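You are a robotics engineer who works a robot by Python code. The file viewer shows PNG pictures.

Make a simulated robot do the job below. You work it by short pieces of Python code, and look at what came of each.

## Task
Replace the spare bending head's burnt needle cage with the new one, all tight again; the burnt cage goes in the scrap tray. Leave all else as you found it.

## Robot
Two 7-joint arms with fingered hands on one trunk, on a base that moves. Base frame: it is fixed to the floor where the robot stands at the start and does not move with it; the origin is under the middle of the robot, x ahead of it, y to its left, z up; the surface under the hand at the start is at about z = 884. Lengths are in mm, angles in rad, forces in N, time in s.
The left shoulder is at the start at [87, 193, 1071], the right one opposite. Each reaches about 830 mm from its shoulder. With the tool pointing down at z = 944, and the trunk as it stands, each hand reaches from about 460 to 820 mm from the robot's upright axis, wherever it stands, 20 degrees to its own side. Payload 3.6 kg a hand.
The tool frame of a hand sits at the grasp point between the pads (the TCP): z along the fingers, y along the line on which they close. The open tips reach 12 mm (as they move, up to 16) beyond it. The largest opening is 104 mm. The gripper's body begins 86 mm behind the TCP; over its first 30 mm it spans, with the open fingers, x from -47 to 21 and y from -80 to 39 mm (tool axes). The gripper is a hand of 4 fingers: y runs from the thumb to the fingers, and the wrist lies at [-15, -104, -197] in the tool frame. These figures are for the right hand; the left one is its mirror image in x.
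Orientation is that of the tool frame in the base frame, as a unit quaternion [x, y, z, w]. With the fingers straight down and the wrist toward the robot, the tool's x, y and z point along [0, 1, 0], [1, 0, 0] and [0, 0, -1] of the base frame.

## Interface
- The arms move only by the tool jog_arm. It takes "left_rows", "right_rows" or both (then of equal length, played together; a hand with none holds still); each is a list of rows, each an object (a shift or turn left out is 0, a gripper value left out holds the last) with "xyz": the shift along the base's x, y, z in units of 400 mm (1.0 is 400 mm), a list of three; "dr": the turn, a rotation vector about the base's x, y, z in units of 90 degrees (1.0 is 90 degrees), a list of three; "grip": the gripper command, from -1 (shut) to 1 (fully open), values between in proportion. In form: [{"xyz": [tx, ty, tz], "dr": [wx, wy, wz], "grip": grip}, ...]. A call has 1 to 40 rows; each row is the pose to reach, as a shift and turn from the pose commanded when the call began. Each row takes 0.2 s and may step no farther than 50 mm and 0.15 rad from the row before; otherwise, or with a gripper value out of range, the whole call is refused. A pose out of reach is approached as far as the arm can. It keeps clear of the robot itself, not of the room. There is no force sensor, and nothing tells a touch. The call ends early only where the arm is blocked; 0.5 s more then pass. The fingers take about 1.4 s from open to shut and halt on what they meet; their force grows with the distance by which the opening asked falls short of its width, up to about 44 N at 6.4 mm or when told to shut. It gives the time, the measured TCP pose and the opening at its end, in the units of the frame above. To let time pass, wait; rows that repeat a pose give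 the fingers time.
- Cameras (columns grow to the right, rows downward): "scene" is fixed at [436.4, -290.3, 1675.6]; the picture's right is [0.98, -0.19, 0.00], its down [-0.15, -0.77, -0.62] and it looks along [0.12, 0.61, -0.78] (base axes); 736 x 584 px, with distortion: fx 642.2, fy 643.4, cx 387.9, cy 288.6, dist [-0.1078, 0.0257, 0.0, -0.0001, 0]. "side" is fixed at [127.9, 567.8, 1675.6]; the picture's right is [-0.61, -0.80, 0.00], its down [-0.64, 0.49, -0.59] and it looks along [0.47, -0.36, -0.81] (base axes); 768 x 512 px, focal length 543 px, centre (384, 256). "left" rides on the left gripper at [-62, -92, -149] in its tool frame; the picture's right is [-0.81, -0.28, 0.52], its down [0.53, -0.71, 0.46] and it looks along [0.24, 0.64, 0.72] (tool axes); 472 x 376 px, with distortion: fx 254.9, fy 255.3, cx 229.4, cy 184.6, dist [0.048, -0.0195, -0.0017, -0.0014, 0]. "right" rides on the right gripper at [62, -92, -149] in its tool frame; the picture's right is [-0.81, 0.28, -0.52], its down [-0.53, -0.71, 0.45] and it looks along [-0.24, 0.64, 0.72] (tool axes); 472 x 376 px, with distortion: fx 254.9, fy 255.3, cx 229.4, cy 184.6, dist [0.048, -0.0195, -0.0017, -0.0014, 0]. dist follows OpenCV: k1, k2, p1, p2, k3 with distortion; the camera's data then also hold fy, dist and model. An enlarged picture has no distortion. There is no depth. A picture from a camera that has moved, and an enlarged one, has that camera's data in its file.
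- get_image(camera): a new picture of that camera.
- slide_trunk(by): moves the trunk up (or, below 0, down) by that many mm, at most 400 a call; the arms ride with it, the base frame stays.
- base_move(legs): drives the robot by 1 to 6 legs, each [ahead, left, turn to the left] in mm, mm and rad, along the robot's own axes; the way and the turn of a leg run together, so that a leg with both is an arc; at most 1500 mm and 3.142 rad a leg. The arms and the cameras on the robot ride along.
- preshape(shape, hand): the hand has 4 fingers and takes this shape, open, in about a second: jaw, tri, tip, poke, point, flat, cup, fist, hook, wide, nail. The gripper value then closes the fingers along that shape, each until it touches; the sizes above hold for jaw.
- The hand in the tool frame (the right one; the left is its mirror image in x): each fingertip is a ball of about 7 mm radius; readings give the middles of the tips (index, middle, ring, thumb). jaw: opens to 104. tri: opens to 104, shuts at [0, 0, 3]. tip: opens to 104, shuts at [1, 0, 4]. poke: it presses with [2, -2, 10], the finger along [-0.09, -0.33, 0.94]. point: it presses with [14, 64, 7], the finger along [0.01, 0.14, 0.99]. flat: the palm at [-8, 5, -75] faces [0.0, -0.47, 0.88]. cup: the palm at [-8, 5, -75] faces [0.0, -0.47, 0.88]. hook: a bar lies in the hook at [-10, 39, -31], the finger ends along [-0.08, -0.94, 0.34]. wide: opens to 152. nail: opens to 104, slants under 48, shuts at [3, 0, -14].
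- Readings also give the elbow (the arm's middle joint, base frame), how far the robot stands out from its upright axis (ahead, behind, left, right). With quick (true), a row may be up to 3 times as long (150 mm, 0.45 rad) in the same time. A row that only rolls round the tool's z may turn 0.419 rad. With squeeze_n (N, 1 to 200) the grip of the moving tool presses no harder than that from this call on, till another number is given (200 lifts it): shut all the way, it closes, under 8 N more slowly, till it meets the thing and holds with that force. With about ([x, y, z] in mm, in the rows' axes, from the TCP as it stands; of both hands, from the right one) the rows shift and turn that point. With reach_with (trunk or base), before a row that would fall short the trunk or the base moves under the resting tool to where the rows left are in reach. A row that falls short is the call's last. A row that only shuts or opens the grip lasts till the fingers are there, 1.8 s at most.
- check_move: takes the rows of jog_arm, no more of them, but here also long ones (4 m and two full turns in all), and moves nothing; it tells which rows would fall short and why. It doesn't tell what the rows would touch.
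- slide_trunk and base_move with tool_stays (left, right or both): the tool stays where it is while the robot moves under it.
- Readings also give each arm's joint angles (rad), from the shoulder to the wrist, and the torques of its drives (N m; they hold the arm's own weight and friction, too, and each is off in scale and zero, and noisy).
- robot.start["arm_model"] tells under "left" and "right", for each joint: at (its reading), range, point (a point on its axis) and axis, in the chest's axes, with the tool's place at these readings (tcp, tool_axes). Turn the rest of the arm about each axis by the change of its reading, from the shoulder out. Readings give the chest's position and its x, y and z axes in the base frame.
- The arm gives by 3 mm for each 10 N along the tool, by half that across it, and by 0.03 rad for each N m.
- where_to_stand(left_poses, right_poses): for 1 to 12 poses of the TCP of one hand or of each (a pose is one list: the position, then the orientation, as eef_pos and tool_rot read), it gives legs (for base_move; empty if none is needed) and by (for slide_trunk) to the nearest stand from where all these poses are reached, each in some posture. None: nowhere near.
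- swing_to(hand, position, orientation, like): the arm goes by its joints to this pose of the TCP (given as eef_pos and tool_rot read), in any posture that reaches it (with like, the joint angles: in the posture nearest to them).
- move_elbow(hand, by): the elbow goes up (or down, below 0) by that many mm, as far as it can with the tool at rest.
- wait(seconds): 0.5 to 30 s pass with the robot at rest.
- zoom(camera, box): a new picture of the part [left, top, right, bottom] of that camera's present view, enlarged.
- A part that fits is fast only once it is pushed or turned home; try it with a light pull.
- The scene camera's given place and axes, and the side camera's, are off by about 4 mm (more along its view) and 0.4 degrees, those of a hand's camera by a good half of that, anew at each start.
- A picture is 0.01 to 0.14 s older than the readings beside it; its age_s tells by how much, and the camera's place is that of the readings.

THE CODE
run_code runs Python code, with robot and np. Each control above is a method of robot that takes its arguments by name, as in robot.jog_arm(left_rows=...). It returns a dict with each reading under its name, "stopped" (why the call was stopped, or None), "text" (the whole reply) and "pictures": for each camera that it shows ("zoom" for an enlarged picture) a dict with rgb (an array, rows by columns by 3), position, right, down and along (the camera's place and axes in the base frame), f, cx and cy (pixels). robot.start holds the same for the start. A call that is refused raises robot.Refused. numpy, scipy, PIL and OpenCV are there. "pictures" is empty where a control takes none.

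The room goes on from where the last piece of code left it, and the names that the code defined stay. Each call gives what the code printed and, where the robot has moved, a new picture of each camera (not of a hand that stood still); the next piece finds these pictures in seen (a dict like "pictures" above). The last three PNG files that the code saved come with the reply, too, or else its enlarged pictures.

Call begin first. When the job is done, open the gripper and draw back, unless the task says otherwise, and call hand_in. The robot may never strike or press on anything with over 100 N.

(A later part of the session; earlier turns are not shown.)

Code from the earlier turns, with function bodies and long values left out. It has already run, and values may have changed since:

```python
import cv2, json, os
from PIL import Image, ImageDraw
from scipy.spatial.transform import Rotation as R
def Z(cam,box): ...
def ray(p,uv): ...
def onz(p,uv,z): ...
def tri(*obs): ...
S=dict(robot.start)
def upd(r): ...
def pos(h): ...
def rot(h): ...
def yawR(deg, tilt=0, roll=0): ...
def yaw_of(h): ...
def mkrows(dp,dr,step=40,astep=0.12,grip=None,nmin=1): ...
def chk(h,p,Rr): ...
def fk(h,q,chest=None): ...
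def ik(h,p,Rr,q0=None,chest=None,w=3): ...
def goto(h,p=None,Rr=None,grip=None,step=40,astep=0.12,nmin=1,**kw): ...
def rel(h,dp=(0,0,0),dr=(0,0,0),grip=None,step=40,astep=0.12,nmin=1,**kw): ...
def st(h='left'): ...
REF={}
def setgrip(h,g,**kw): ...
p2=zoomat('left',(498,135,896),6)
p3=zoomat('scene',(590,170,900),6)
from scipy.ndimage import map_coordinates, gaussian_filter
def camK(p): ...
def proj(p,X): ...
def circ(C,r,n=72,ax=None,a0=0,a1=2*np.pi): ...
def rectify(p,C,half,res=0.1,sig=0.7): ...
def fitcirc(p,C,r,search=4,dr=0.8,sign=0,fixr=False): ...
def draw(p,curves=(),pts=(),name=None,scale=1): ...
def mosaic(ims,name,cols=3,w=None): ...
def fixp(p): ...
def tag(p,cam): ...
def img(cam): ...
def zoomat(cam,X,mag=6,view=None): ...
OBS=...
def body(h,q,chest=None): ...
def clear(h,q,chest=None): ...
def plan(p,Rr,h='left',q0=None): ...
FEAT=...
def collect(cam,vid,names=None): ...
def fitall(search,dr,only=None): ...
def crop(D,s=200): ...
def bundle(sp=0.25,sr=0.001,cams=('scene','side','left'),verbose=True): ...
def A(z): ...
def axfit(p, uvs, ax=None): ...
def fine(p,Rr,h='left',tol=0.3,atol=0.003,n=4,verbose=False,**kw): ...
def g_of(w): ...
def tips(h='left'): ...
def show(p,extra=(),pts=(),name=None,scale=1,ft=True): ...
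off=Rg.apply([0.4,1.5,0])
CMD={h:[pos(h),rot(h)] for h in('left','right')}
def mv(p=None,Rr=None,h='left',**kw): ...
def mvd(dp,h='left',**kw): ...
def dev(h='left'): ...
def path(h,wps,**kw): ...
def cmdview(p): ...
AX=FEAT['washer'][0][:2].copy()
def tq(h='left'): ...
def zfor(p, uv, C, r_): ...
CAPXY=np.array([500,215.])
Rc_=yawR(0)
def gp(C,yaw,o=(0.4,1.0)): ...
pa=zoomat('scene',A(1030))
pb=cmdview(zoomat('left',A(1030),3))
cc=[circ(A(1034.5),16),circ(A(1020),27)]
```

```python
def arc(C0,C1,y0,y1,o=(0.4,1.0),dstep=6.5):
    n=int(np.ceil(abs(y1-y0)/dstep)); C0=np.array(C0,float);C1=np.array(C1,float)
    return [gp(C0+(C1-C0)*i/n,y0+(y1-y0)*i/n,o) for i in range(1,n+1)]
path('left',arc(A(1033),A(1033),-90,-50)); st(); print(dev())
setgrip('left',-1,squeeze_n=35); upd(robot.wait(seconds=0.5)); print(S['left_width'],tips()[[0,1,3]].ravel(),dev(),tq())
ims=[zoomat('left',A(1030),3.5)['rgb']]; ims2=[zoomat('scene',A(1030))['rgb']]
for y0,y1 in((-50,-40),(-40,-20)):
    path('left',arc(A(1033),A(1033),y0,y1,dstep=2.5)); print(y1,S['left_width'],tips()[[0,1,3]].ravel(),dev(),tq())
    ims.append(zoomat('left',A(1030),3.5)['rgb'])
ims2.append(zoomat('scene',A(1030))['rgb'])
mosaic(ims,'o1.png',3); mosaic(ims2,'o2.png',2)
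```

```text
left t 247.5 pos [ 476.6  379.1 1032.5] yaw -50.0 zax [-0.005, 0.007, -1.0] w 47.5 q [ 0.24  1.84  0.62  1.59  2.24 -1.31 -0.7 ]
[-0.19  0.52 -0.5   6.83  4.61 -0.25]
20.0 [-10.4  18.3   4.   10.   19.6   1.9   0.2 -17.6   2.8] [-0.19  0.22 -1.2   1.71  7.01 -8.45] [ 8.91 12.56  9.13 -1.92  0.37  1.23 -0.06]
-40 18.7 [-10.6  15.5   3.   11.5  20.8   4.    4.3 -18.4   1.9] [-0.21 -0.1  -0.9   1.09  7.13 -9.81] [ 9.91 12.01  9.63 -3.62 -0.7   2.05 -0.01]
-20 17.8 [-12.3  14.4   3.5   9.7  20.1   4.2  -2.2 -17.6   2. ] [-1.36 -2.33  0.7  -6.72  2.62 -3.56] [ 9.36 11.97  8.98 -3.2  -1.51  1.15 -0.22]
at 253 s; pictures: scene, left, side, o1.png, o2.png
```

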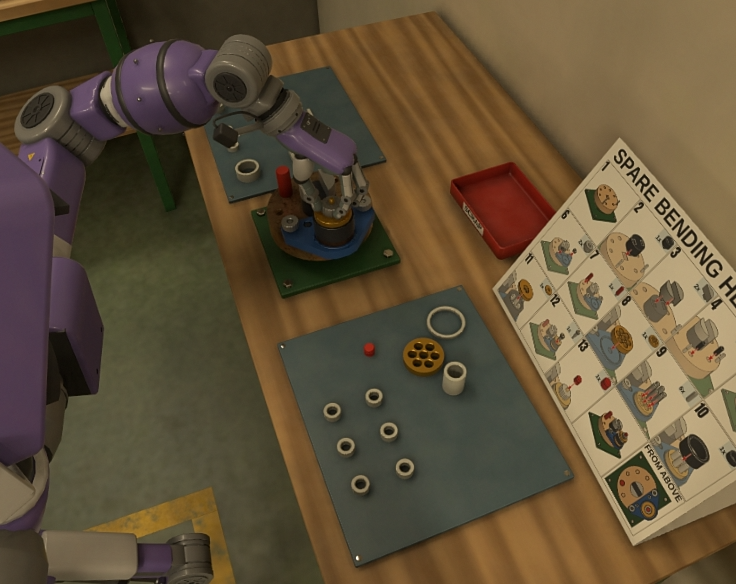

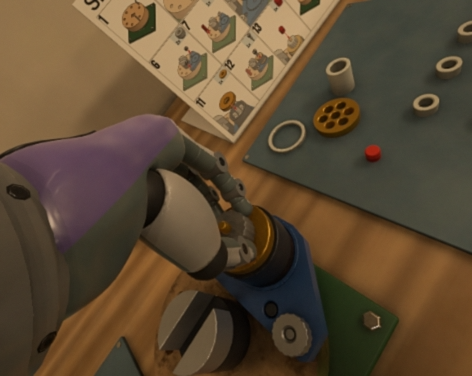

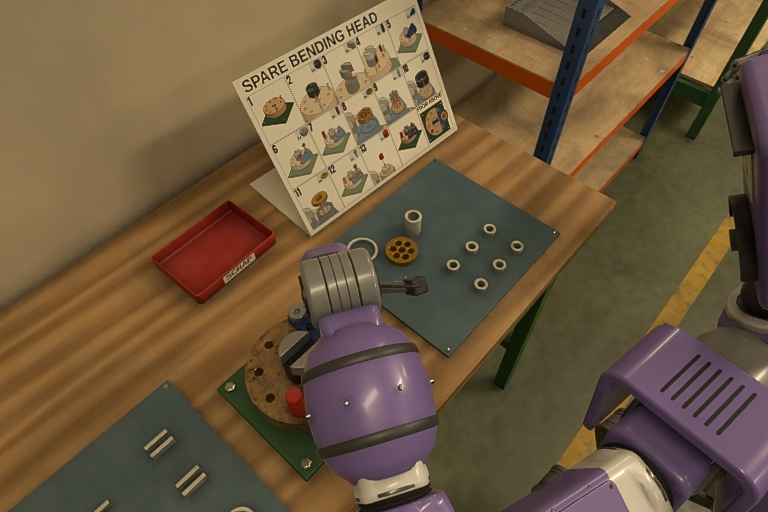

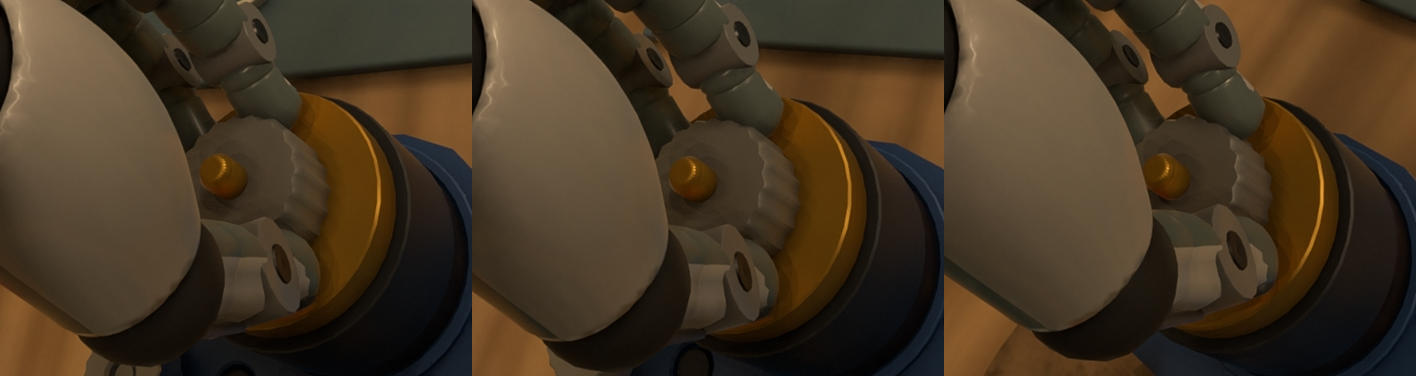

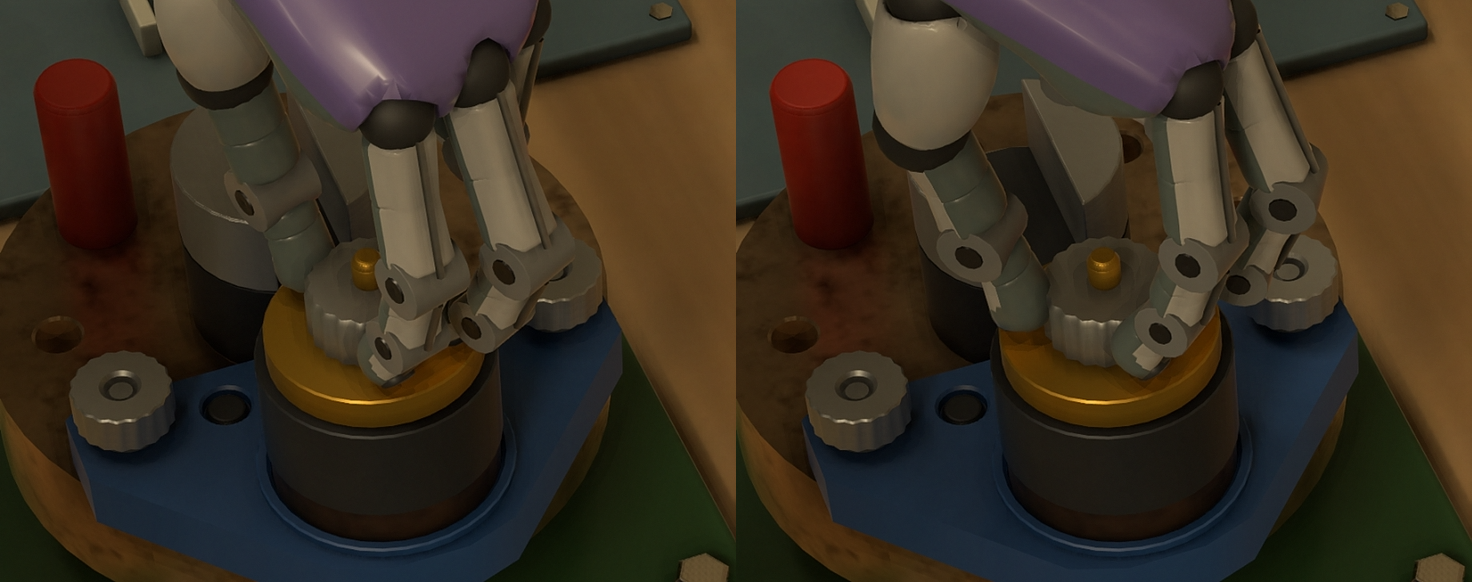

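```python
def grip(g,sq=None,w=0.5,h='left'):
    kw={} if sq is None else {'squeeze_n':sq}
    setgrip(h,g,**kw)
    if w: upd(robot.wait(seconds=w))
    print('grip',S[h+'_width'],tips(h)[[0,1,3]].ravel(),'dev',dev(h))
grip(g_of(48))
s0=zoomat('scene',A(1030))
grip(-1,12)
ims=[zoomat('left',A(1030),4.5)['rgb']]
for y0,y1 in((-20,-11),(-11,16),(16,61),(61,90)):
    path('left',arc(A(1033),A(1033),y0,y1,dstep=4)); print(y1,S['left_width'],tips()[[0,1,3]].ravel(),dev())
    ims.append(zoomat('left',A(1030),4.5)['rgb'])
st()
ims.append(cv2.resize(zoomat('scene',A(1030))['rgb'],(472,376)))
mosaic(ims,'o1.png',3)
```

```text
grip 48.9 [ -7.4  32.5   4.1   8.4  30.9   4.4   0.2 -32.4   2.9] dev [ 1.14 -0.63  0.6  -2.29  3.28 -6.34]
grip 24.9 [ -8.2  19.9   4.2   7.9  19.5   4.1   0.  -20.    4.1] dev [ 1.34  0.47  0.   -2.29  3.28 -6.34]
-11 24.0 [ -8.9  19.9   3.2   9.2  20.8   3.8   1.4 -18.7   3.6] [ -0.58  -0.57   0.2   -3.09  -2.54 -10.59]
16 24.7 [ -8.9  19.9   3.2   8.9  20.    3.7   0.7 -18.5   2.4] [ 0.61 -0.11  0.5  -8.4  -1.18  1.74]
61 25.0 [ -8.9  19.9   3.2   8.9  20.    3.7  -0.3 -20.4   2.5] [ 0.6  -1.2  -0.6  -1.5  -5.81 -7.59]
90 25.1 [ -8.9  19.3   4.4   9.1  20.9   4.3  -0.3 -20.4   2.5] [ 0.56 -1.07 -0.5  -4.   -8.   -8.  ]
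left t 264.5 pos [ 478.7  376.  1032.5] yaw 89.5 zax [0.008, -0.004, -1.0] w 25.1 q [ 0.2   2.4   0.45  1.82  1.73 -1.66  2.13]
at 264 s; pictures: scene, left, side, o1.png
```

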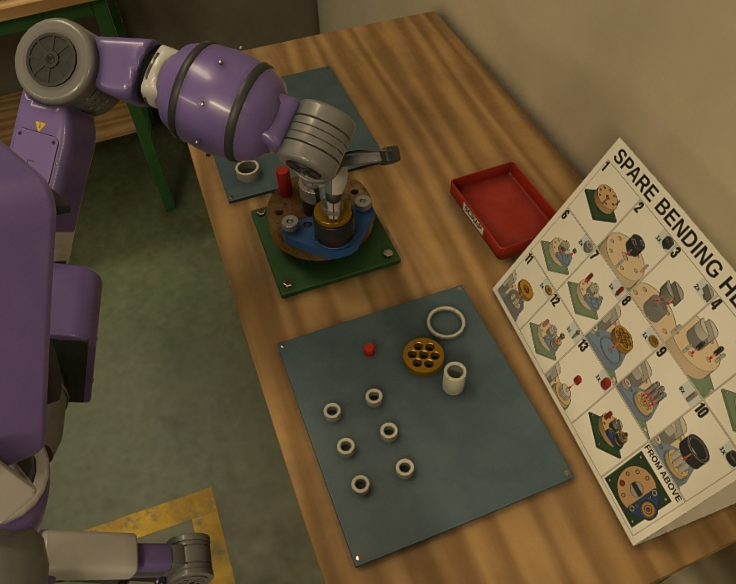

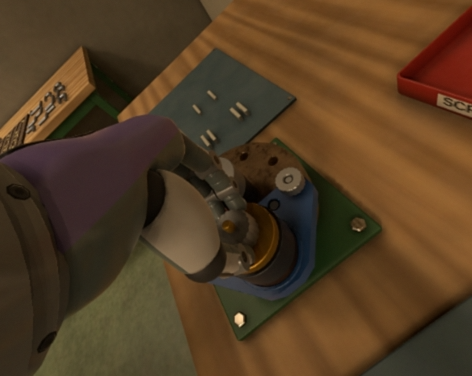

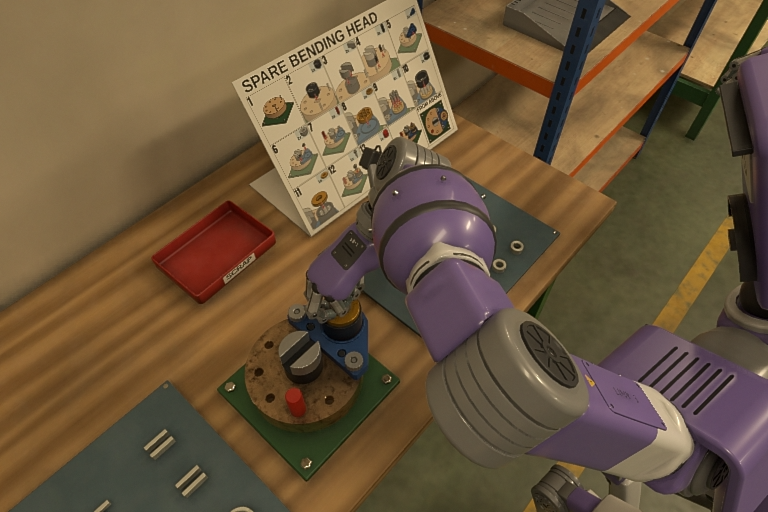

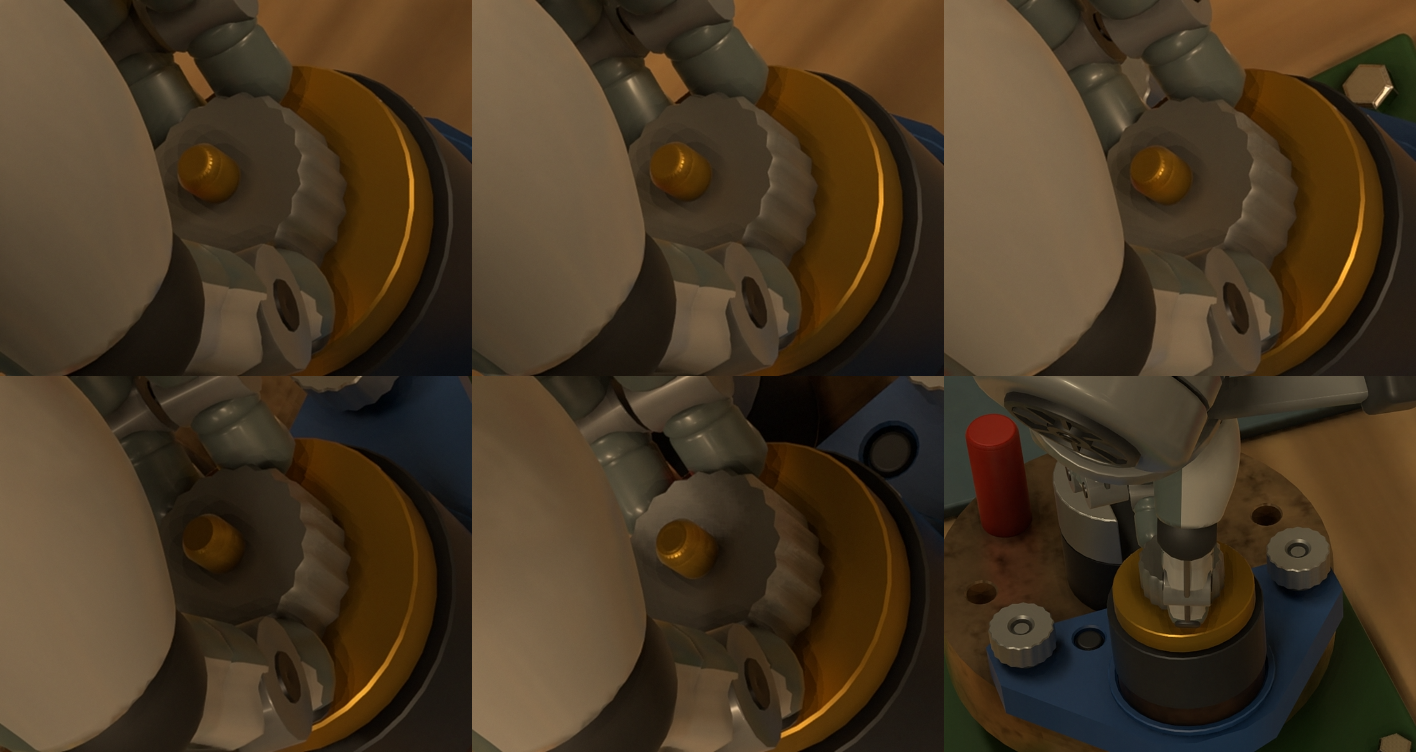

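```python
LOG=[]
def logdev():
    P,Q=CMD['left']; LOG.append(np.r_[pos('left')-P,1000*(Q.inv()*rot('left')).as_rotvec(),yaw_of('left'),P])
def nip():
    p=zoomat('scene',A(1020)); ref=REF['bolt_scene']['rgb']
    T=ref[212:250,345:385]
    res=cv2.matchTemplate(p['rgb'][120:290,320:410],T,cv2.TM_CCOEFF_NORMED); _,mx,_,l=cv2.minMaxLoc(res)
    def sub(a,b,c): return 0.5*(a-c)/(a-2*b+c)
    try: dy=l[1]+120-212+sub(res[l[1]-1,l[0]],res[l[1],l[0]],res[l[1]+1,l[0]])
    except Exception: dy=l[1]+120-212
    k=(proj(p,A(1045))-proj(p,A(1044)))[0,1]
    return round(dy/k,2),l[0]+320-345,round(mx,2),p
TURN=135
grip(g_of(48))
for y0,y1 in((90,45),(45,0)):
    path('left',arc(A(1033),A(1033),y0,y1)); logdev()
n=nip(); print(n[:3])
path('left',arc(A(1033),A(1033),0,-45)); logdev()
print(np.array(LOG))
Image.fromarray(n[3]['rgb']).save('o1.png')
```

```text
grip 47.9 [ -9.1  30.4   3.3   8.8  31.4   3.3   0.  -31.9   2.3] dev [ 0.86 -1.47  0.   -4.   -4.   -6.  ]
(np.float64(-0.23), 1, 0.49)
[[   0.39   -0.08   -0.3     0.77    1.85    0.49   44.97  477.31  377.08 1033.  ]
 [  -0.04   -0.87    0.1     5.66    0.      2.83   -0.16  476.74  377.67 1033.  ]
 [  -0.05    1.21    1.5     3.7     1.53    3.2   -45.18  476.75  378.49 1033.  ]]
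at 272 s; pictures: scene, left, side, o1.png
```

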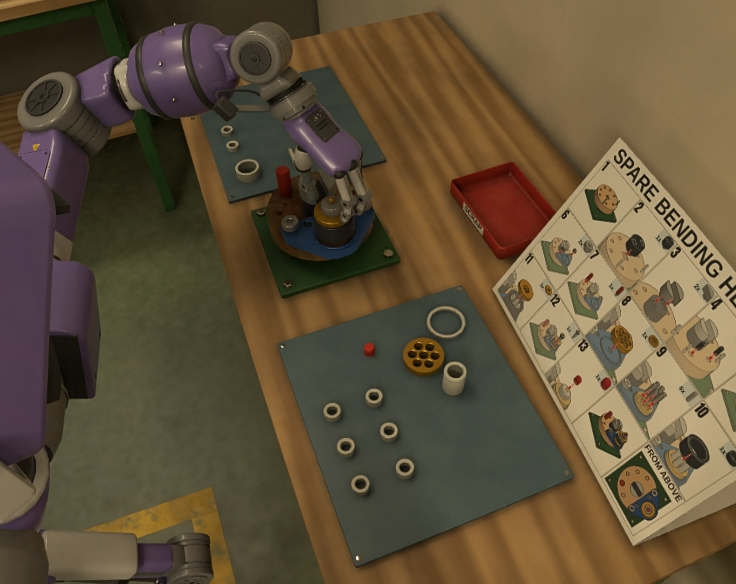

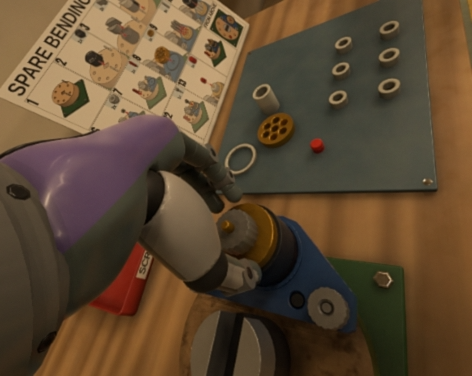

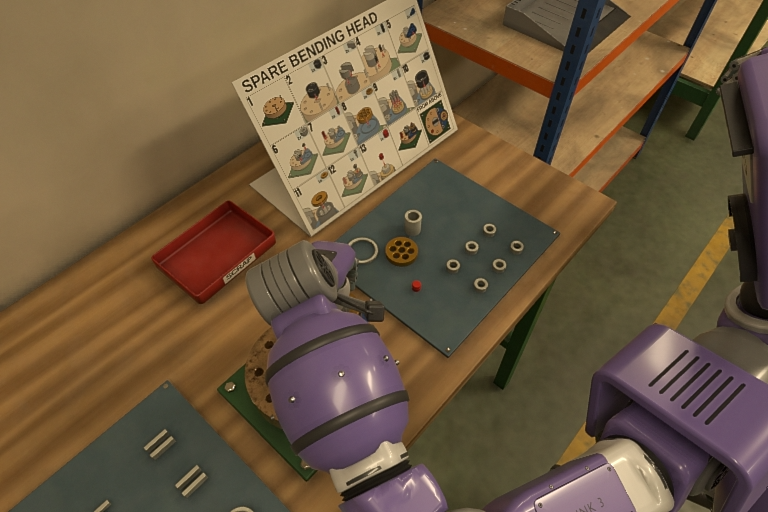

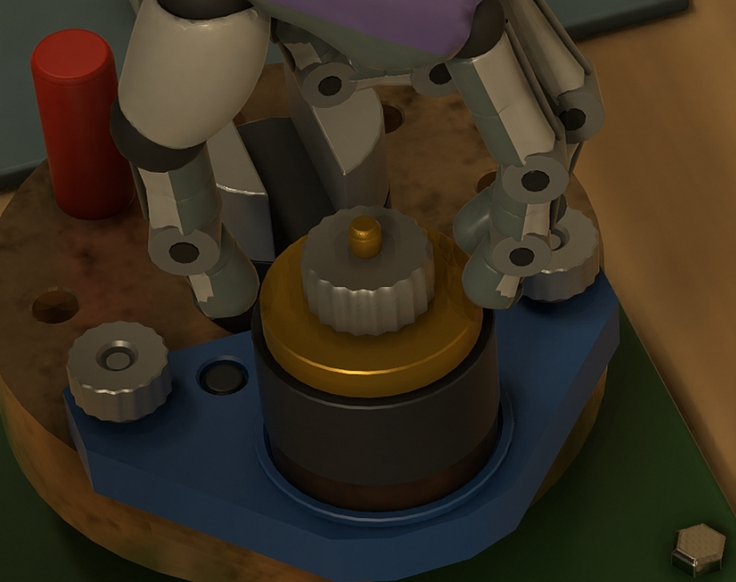

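```python
def nipz(p,C=None,z0=1038):
    C=AX if C is None else C
    zs=np.arange(z0,z0+40,0.1); uv=proj(p,np.c_[np.full(len(zs),C[0]),np.full(len(zs),C[1]),zs]); im=p['rgb'].astype(float)
    s=np.mean([map_coordinates((im[...,0]-im[...,2])/(im[...,0]+im[...,2]+10),[uv[:,1],uv[:,0]+dx],order=1) for dx in(-2,0,2)],0)
    on=np.where(s>0.5)[0]
    if not len(on): return None
    j=on[0]
    while j<len(s)-1 and s[j:j+12].max()>0.45: j+=1
    return round(zs[j],1)
Z0=nipz(REF['bolt_scene']); print(Z0,nipz(n[3]))
CMD['left'][1]=CMD['left'][1]*R.from_rotvec([0.003,0.001,0.002])
rise=nipz(n[3])-Z0
def stroke(rise,dz=1.0):
    global TURN
    z=1033+rise
    path('left',[gp(A(z),-45)])
    grip(-1,12)
    path('left',arc(A(z),A(z+dz),-45,90,dstep=5)); TURN+=135
    print('turned',TURN,dev(),tips()[[0,1,3]].ravel())
    mvd((0,0,3),step=1.5); d_=dev(); print('pull',d_)
    return d_
def back(rise):
    z=1033+rise
    mvd((0,0,-3),step=1.5)
    grip(g_of(48))
    for y0,y1 in((90,45),(45,0)):
        path('left',arc(A(z),A(z),y0,y1)); logdev()
    p=zoomat('scene',A(1020)); zz=nipz(p)-Z0; print('rise',zz)
    path('left',arc(A(z),A(z),0,-45)); logdev()
    return zz,p
d_=stroke(rise)
rise,p=back(rise+1)
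Image.fromarray(p['rgb']).save('o1.png')
```

```text
1045.0 1045.8
grip 23.9 [ -8.6  18.7   3.7   9.   20.4   3.8   0.2 -20.    2.9] dev [0.25 0.71 0.7  3.69 1.53 0.49]
turned 270 [  1.56  -0.07  -0.7   -4.   -12.    -4.  ] [ -8.6  18.7   3.7   9.2  19.3   4.5   0.2 -20.    2.9]
pull [ 2.26  0.53 -2.1  -2.   -6.    0.  ]
grip 47.8 [ -9.1  30.7   3.6   9.8  31.5   4.   -0.5 -32.7   3.4] dev [-1.24 -0.37  2.2  -2.   -6.    0.  ]
rise 1.5
at 289 s; pictures: scene, side, o1.png
```

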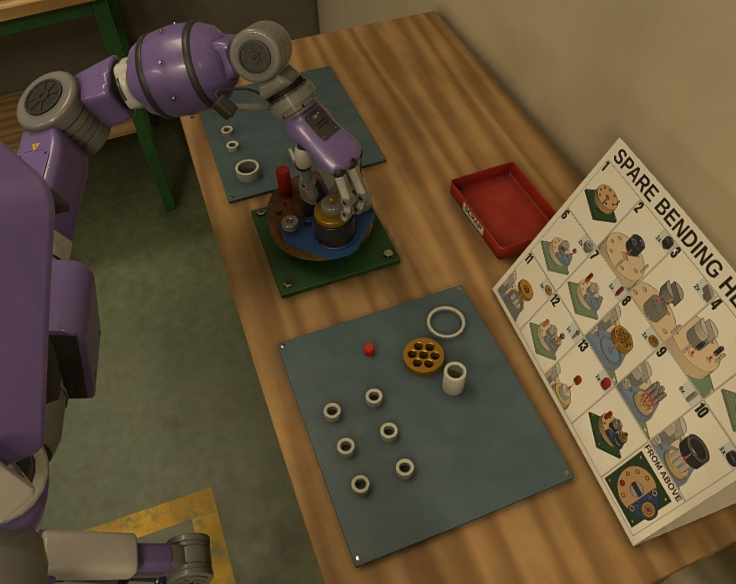

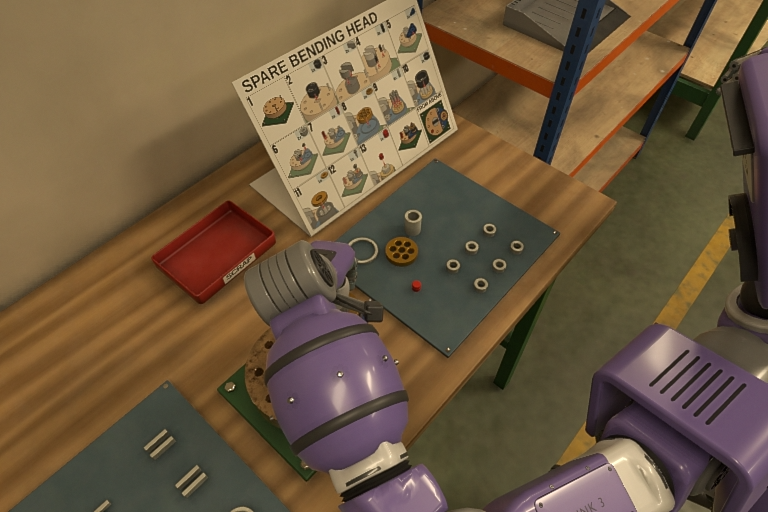

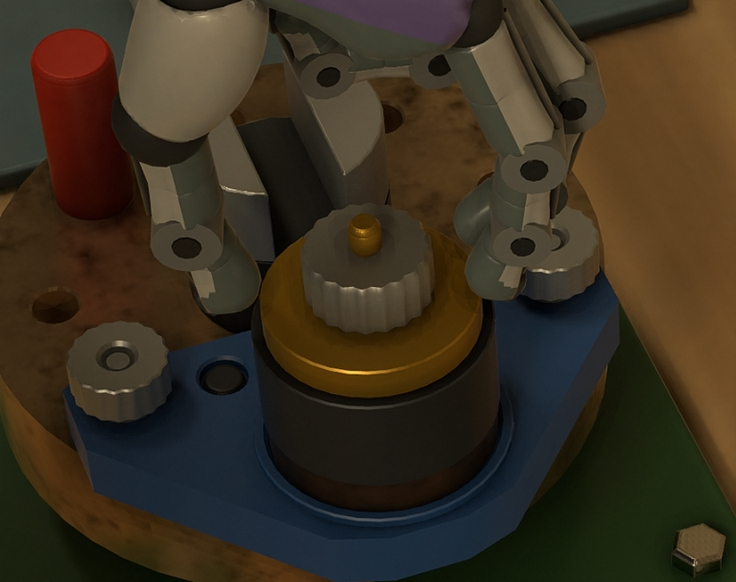

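```python
print(np.array(LOG))
d_=stroke(rise,0.75)
```

```text
[[   0.39   -0.08   -0.3     0.77    1.85    0.49   44.97  477.31  377.08 1033.  ]
 [  -0.04   -0.87    0.1     5.66    0.      2.83   -0.16  476.74  377.67 1033.  ]
 [  -0.05    1.21    1.5     3.7     1.53    3.2   -45.18  476.75  378.49 1033.  ]
 [  -1.21   -0.88   -0.9     0.      0.      3.11   44.82  477.31  377.08 1034.8 ]
 [  -0.44   -1.27   -0.6    -2.83   -2.83   -2.83    0.16  476.74  377.67 1034.8 ]
 [   0.45    0.11    1.6    -0.77    1.85    5.82  -45.33  476.75  378.49 1034.8 ]]
grip 23.8 [ -9.   18.2   3.5   8.8  20.1   4.4  -0.9 -19.9   2.5] dev [ 0.15 -1.69  0.4   0.    0.   -3.97]
turned 405 [ 0.86  0.73  0.65 -0.   -8.   -4.  ] [ -9.   18.2   3.5   9.7  19.2   3.1  -0.9 -20.7   2.7]
pull [ 0.76  0.73 -1.95 -0.   -4.    0.  ]
at 298 s; pictures: scene, left, side
```

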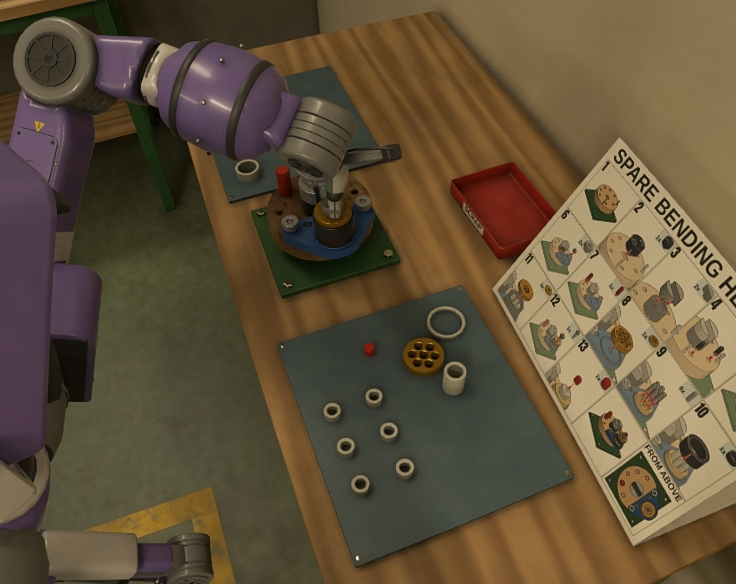

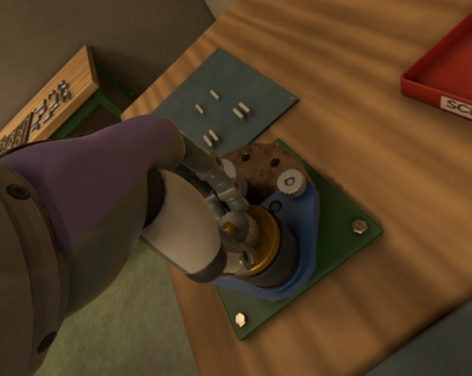

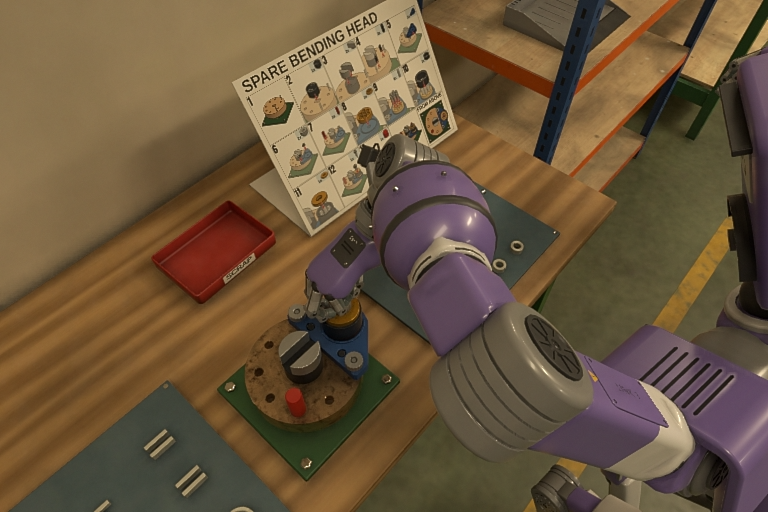

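```python
for i in range(3):
    r2,p=back(rise+0.75)
    if r2<rise+0.3: print('no more rise'); rise=r2; break
    rise=r2
    d_=stroke(rise,0.75)
    if d_[2]>-0.9: print('maybe free'); break
Image.fromarray(p['rgb']).save('o1.png')
```

```text
grip 48.1 [ -8.9  30.9   5.    9.1  31.6   3.8   0.5 -32.4   2.4] dev [ 0.46  0.23  0.75 -0.   -6.   -2.  ]
rise 2.099999999999909
grip 24.8 [ -9.   18.8   4.1   8.9  21.1   4.2  -0.4 -20.4   3. ] dev [ 0.85  0.41  0.2  -0.77  1.85 -1.36]
turned 540 [ 2.56 -0.07 -0.35  2.   -6.    2.  ] [ -9.   18.8   4.1   8.9  19.9   3.5  -1.2 -19.9   3.7]
pull [ 2.56  0.13 -2.85 -0.   -2.    2.  ]
grip 47.5 [ -9.3  30.8   3.8   9.2  30.8   4.3  -0.4 -31.7   2.6] dev [ 0.16 -0.37  0.55 -0.   -4.    0.  ]
rise 2.7000000000000455
grip 23.9 [ -9.3  18.4   4.1   8.6  19.8   4.4  -1.  -20.1   2.7] dev [ 0.65 -0.39 -1.3  -2.61  1.08 -1.36]
turned 675 [ 1.86  0.83  1.35  2.   -8.    0.  ] [ -9.3  18.4   4.1   8.6  19.8   4.4   0.8 -20.    3.5]
pull [ 1.86  0.73 -1.15 -0.   -6.    2.  ]
grip 46.6 [ -8.4  30.9   3.7   8.5  30.1   4.    0.3 -32.    2.8] dev [-1.64 -0.87  1.65  4.   -6.    2.  ]
rise 3.400000000000091
grip 26.1 [ -8.7  18.3   4.1   8.2  19.8   4.    0.3 -19.7   2.1] dev [ 0.75 -1.89 -1.1  -2.61  1.08 -1.36]
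turned 810 [ 1.96  0.23  0.45 -2.   -8.   -2.  ] [ -8.8  17.8   4.1   8.7  20.    4.2   0.8 -20.2   3.3]
pull [ 3.06  0.93 -1.85 -2.   -6.   -4.  ]
at 348 s; pictures: scene, side, o1.png
```

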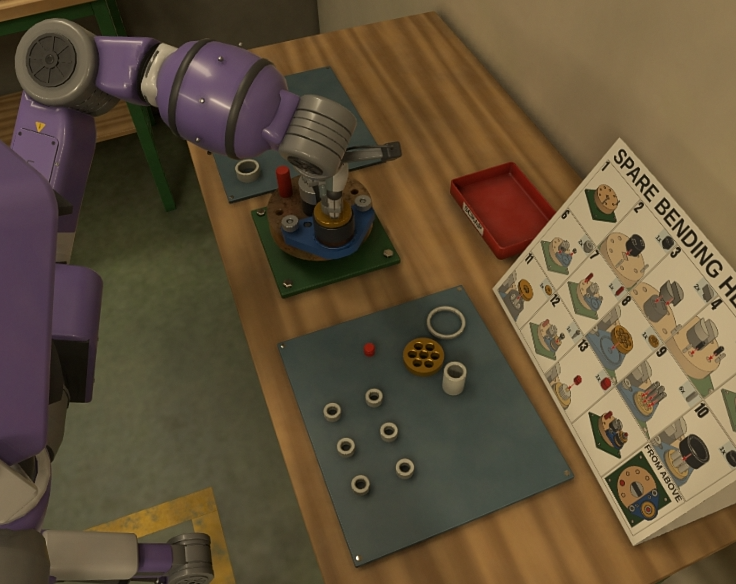

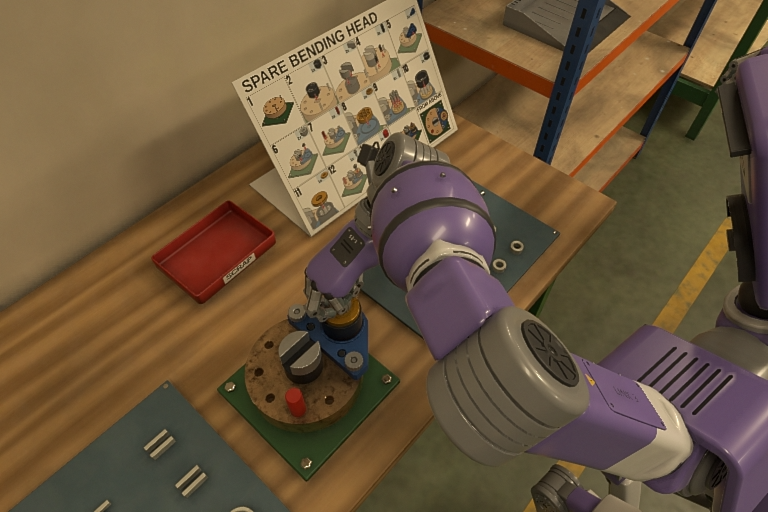

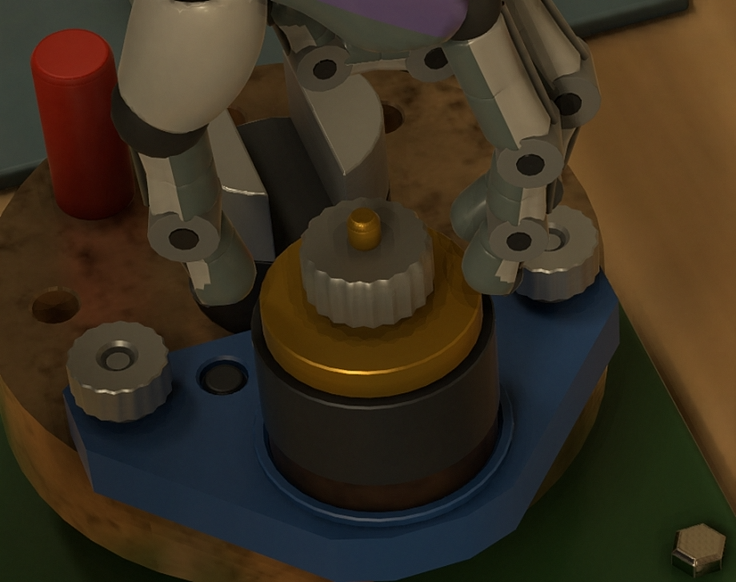

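```python
for i in range(3):
    r2,p=back(rise+0.7)
    if r2<rise+0.3: print('no more rise'); rise=r2; break
    rise=r2
    d_=stroke(rise,0.7)
    if d_[2]>-0.9: print('maybe free'); break
Image.fromarray(p['rgb']).save('o1.png')
```

```text
grip 47.8 [ -9.7  31.    4.4   8.5  30.8   3.7  -0.2 -31.9   2.9] dev [-0.34 -0.37  0.15 -2.   -4.   -2.  ]
rise 4.099999999999909
grip 26.4 [ -8.4  19.1   4.    9.6  20.5   3.8   0.2 -19.7   3.4] dev [ 0.45 -1.19  1.5  -1.85 -0.77  3.11]
turned 945 [  2.36   0.33  -0.4   -4.   -10.     4.  ] [ -8.4  19.1   4.    7.7  20.2   3.5   0.2 -19.7   3.4]
pull [ 2.26  0.33 -3.   -4.   -8.    4.  ]
grip 47.5 [ -8.1  31.3   3.7   9.   31.9   3.6  -0.3 -32.4   3.8] dev [-0.34  0.23  1.3  -6.   -8.    2.  ]
rise 4.7000000000000455
grip 26.2 [ -9.   19.6   3.9   9.2  21.2   2.8   0.6 -19.8   4. ] dev [-0.55 -0.49 -0.3  -0.77  1.85  0.49]
turned 1080 [ 2.46  0.13  0.1   4.   -8.    2.  ] [ -9.   19.6   3.9   7.7  20.    3.9  -0.4 -20.1   2.5]
pull [ 1.66 -0.07 -2.2   2.   -4.    0.  ]
grip 47.8 [ -7.9  31.3   3.7   7.8  31.5   4.5   0.6 -32.4   2.9] dev [ 0.46  0.33  1.3  -4.   -6.    0.  ]
rise 5.400000000000091
grip 24.3 [ -9.3  18.1   4.    8.8  20.2   4.7  -0.4 -19.8   2.9] dev [ 0.75 -0.69  0.6  -3.38  2.93  0.49]
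turned 1215 [ 1.86  0.23  0.4   2.   -6.    0.  ] [ -8.1  17.4   4.1   8.8  20.2   4.7  -0.4 -19.8   2.9]
pull [ 1.76  0.43 -2.1  -2.   -4.   -2.  ]
at 399 s; pictures: scene, side, o1.png
```

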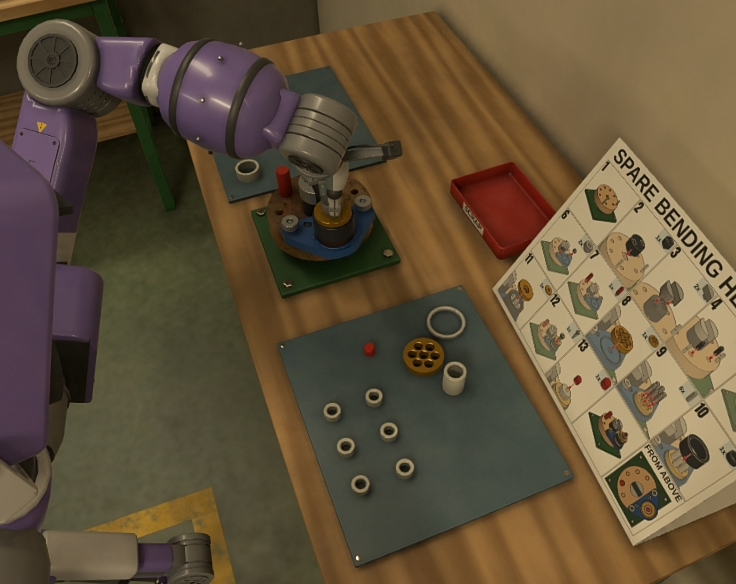

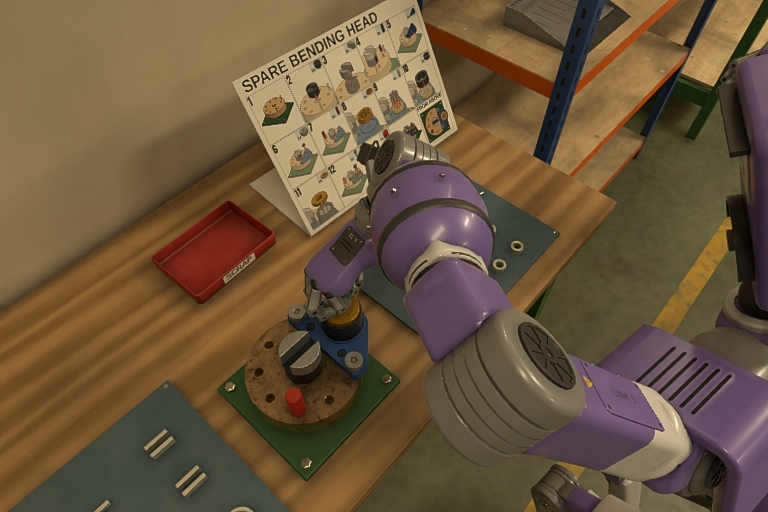

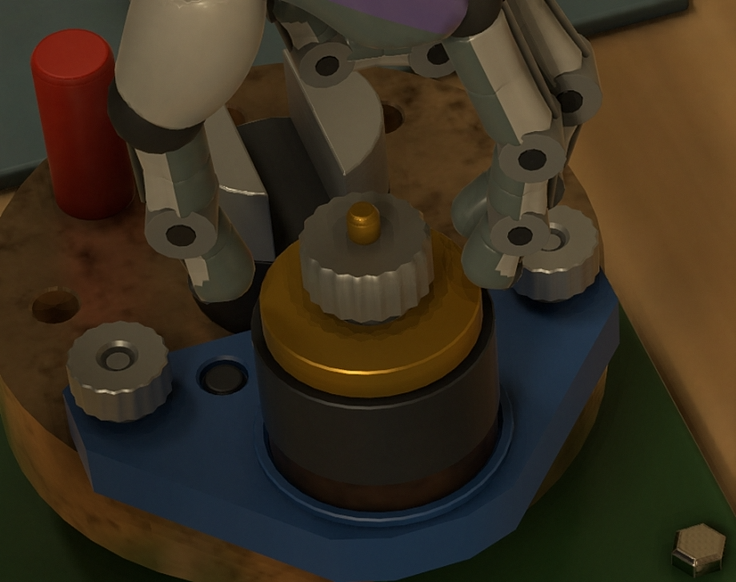

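```python
for i in range(4):
    r2,p=back(rise+0.66)
    if r2<rise+0.3: print('no more rise'); rise=r2; break
    rise=r2
    d_=stroke(rise,0.66)
    if d_[2]>-0.9: print('maybe free'); break
Image.fromarray(p['rgb']).save('o1.png')
```

```text
grip 48.1 [ -7.7  31.3   4.6   8.8  32.6   4.6   0.1 -32.    3.3] dev [-0.84  0.53  1.7  -2.   -2.   -2.  ]
rise 6.0
grip 23.9 [ -8.5  19.5   4.3   7.9  20.3   4.3  -0.1 -19.7   2.8] dev [-0.95 -0.79 -0.7  -4.46  0.32  3.11]
turned 1350 [  1.46   0.63   0.14  -0.   -12.    -6.  ] [-10.1  17.8   3.5   9.5  19.3   3.8  -1.3 -18.9   3.4]
pull [ 0.76  0.63 -2.66 -2.   -8.   -4.  ]
grip 46.9 [ -8.6  30.9   3.8   8.7  30.7   4.1  -0.5 -31.6   3.3] dev [ 0.16  0.83  0.54 -6.   -2.   -2.  ]
rise 6.599999999999909
grip 23.4 [ -9.   18.9   3.8   7.1  20.4   3.9   0.2 -20.2   3.4] dev [ 0.75 -0.09 -0.4   1.08  2.61  3.11]
turned 1485 [-0.44 -0.47 -0.66 -4.   -4.    4.  ] [-10.2  19.    3.5   8.1  18.5   4.   -1.3 -20.5   2.9]
pull [ 0.56 -0.47 -1.96 -2.   -4.    0.  ]
grip 47.3 [ -8.6  30.7   4.2   8.7  31.    4.2   0.3 -32.6   3.1] dev [ 0.16  0.23  0.44 -2.   -6.    0.  ]
rise 6.5
no more rise
at 442 s; pictures: scene, left, side, o1.png
```

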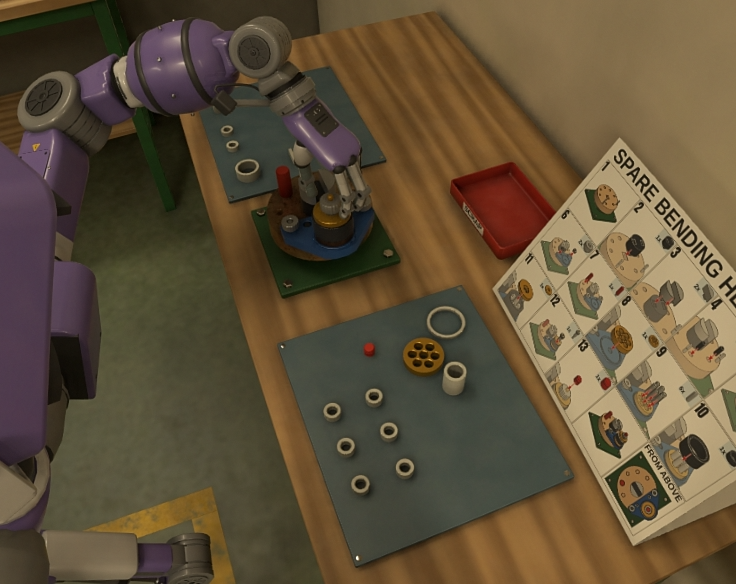

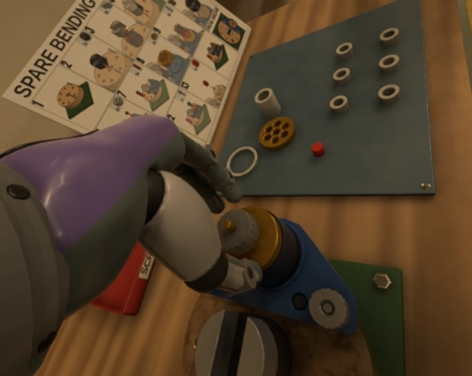

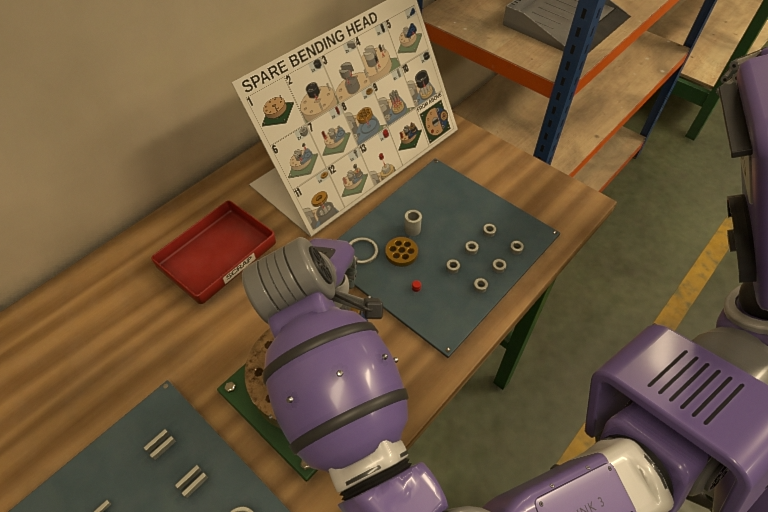

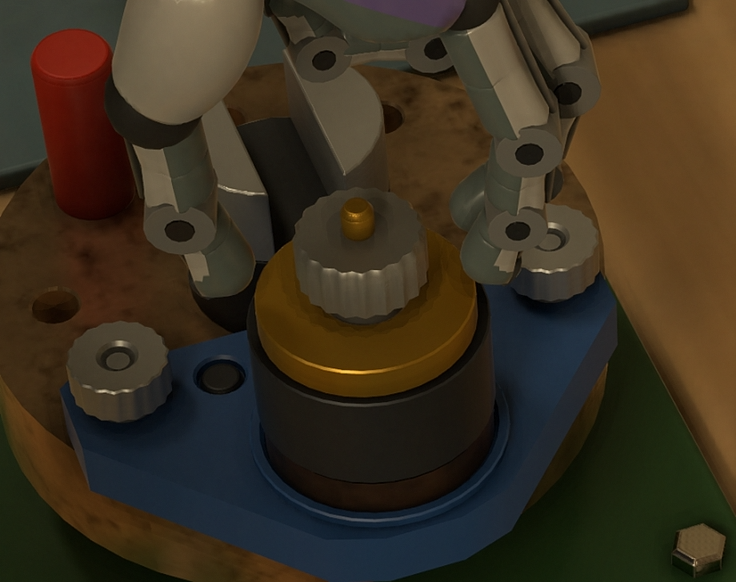

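```python
def reclocal(p,C,r_,**kw):
    f=fitcirc(p,C,r_,**kw); return None if f is None else (f['C'],round(float(f['r']),2),round(f['inl'],2))
print(reclocal(p,A(1019.6),27.2,search=2.5,dr=0.2), reclocal(REF['bolt_scene'],A(1019.6),27.2,search=2.5,dr=0.2))
Bc=np.array([AX[0]-1.1,AX[1]+0.2])
path('left',arc(np.r_[Bc,1039.5],np.r_[Bc,1039.5],-45,0))
grip(-1,12)
ims=[zoomat('scene',A(1030))['rgb'][100:500,170:570]]
for dz in(3,4):
    mvd((0,0,dz),step=1); print(dev(),tips()[[0,1,3]].ravel())
    ims.append(zoomat('scene',A(1030))['rgb'][100:500,170:570])
mosaic(ims,'o1.png',3)
```

```text
(array([ 476.52,  378.42, 1019.6 ]), 27.01, 0.62) (array([ 477.71,  377.96, 1019.6 ]), 26.97, 0.71)
grip 25.7 [ -9.5  21.1   4.2   8.9  21.1   3.5   0.3 -18.9   2.8] dev [ 0.46  1.43  1.1  -4.24  1.41 -1.41]
[ 1.36  0.03 -0.4  -5.65  2.83 -1.41] [ -9.5  21.1   4.2   8.9  21.1   3.5   0.3 -18.9   2.8]
[-0.04 -0.07 -0.4  -5.65  2.83 -1.41] [ -9.5  21.1   4.2   8.9  21.1   3.5  -1.1 -18.2   2.8]
at 448 s; pictures: scene, left, side, o1.png
```

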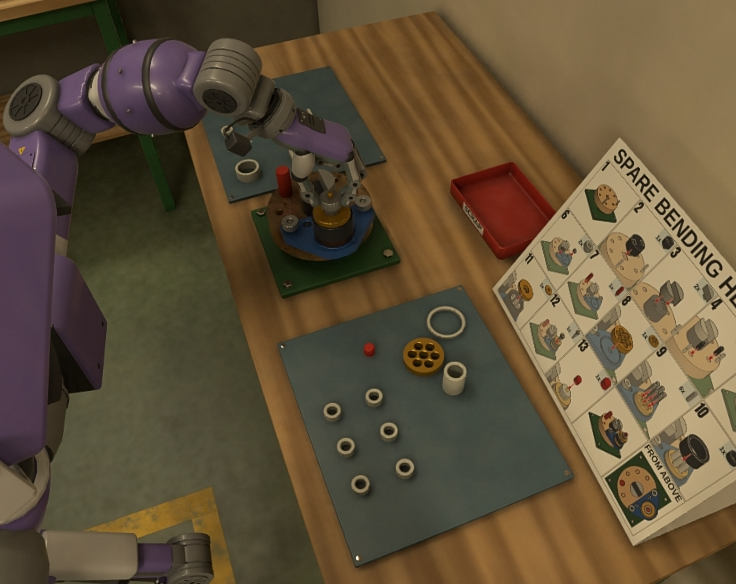

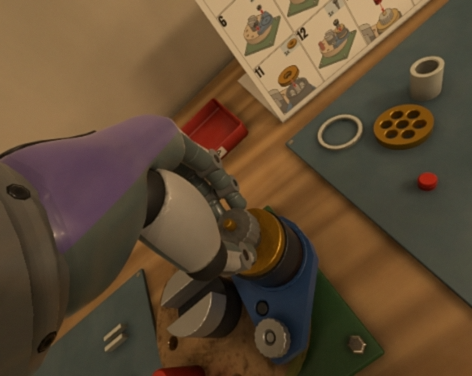

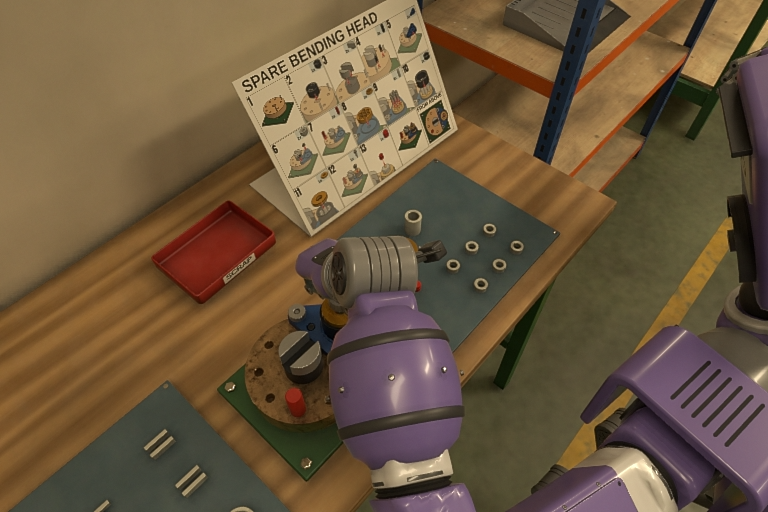

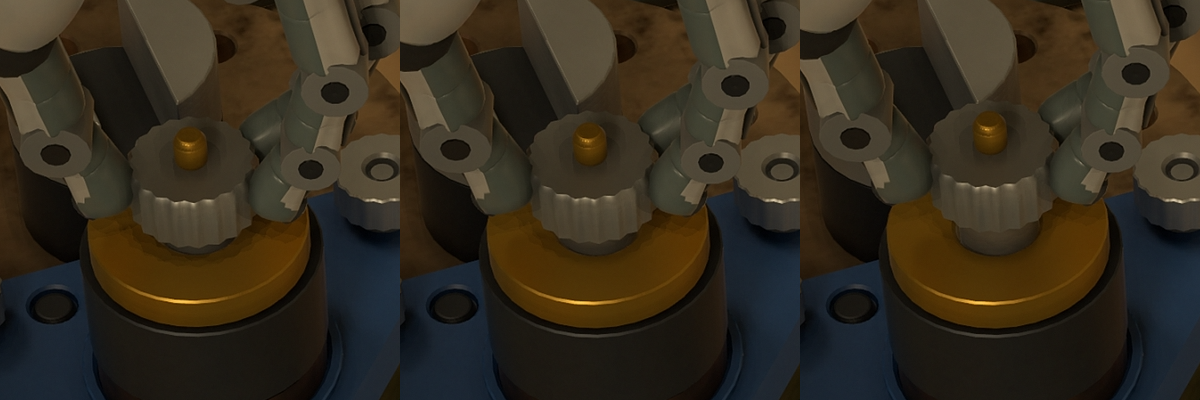

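```python
ims=[]
for dz in(10,15,15,20):
    mvd((0,0,dz),step=2.5); print(dev(),tips()[[0,1,3]].ravel())
    pa=zoomat('scene',A(1045)); ims.append(pa['rgb'][:,170:570])
    if dev()[2]<-2: print('drag'); break
mosaic(ims,'o1.png',4); st()
```

```text
[-1.54  0.43  0.7  -5.65  2.83 -1.41] [ -9.5  21.1   4.2   8.   20.8   4.8  -1.1 -18.2   2.8]
[-0.64 -0.27  0.5  -5.65  2.83 -1.41] [ -9.5  21.1   4.2   8.   20.8   4.8  -1.1 -18.2   2.8]
[-1.04  0.23 -0.5  -5.65  2.83 -1.41] [ -9.5  21.1   4.2   8.   20.8   4.8  -1.1 -18.2   2.8]
[ 0.16  0.83  1.5  -5.65  2.83 -1.41] [ -9.2  20.3   4.5   8.7  20.    4.5  -0.6 -18.7   3.5]
left t 454.5 pos [ 475.8  378.7 1108. ] yaw -0.1 zax [-0.003, -0.006, -1.0] w 25.7 q [ 0.56  1.95  0.51  1.79  1.82 -1.31  0.4 ]
at 455 s; pictures: scene, left, side, o1.png
```

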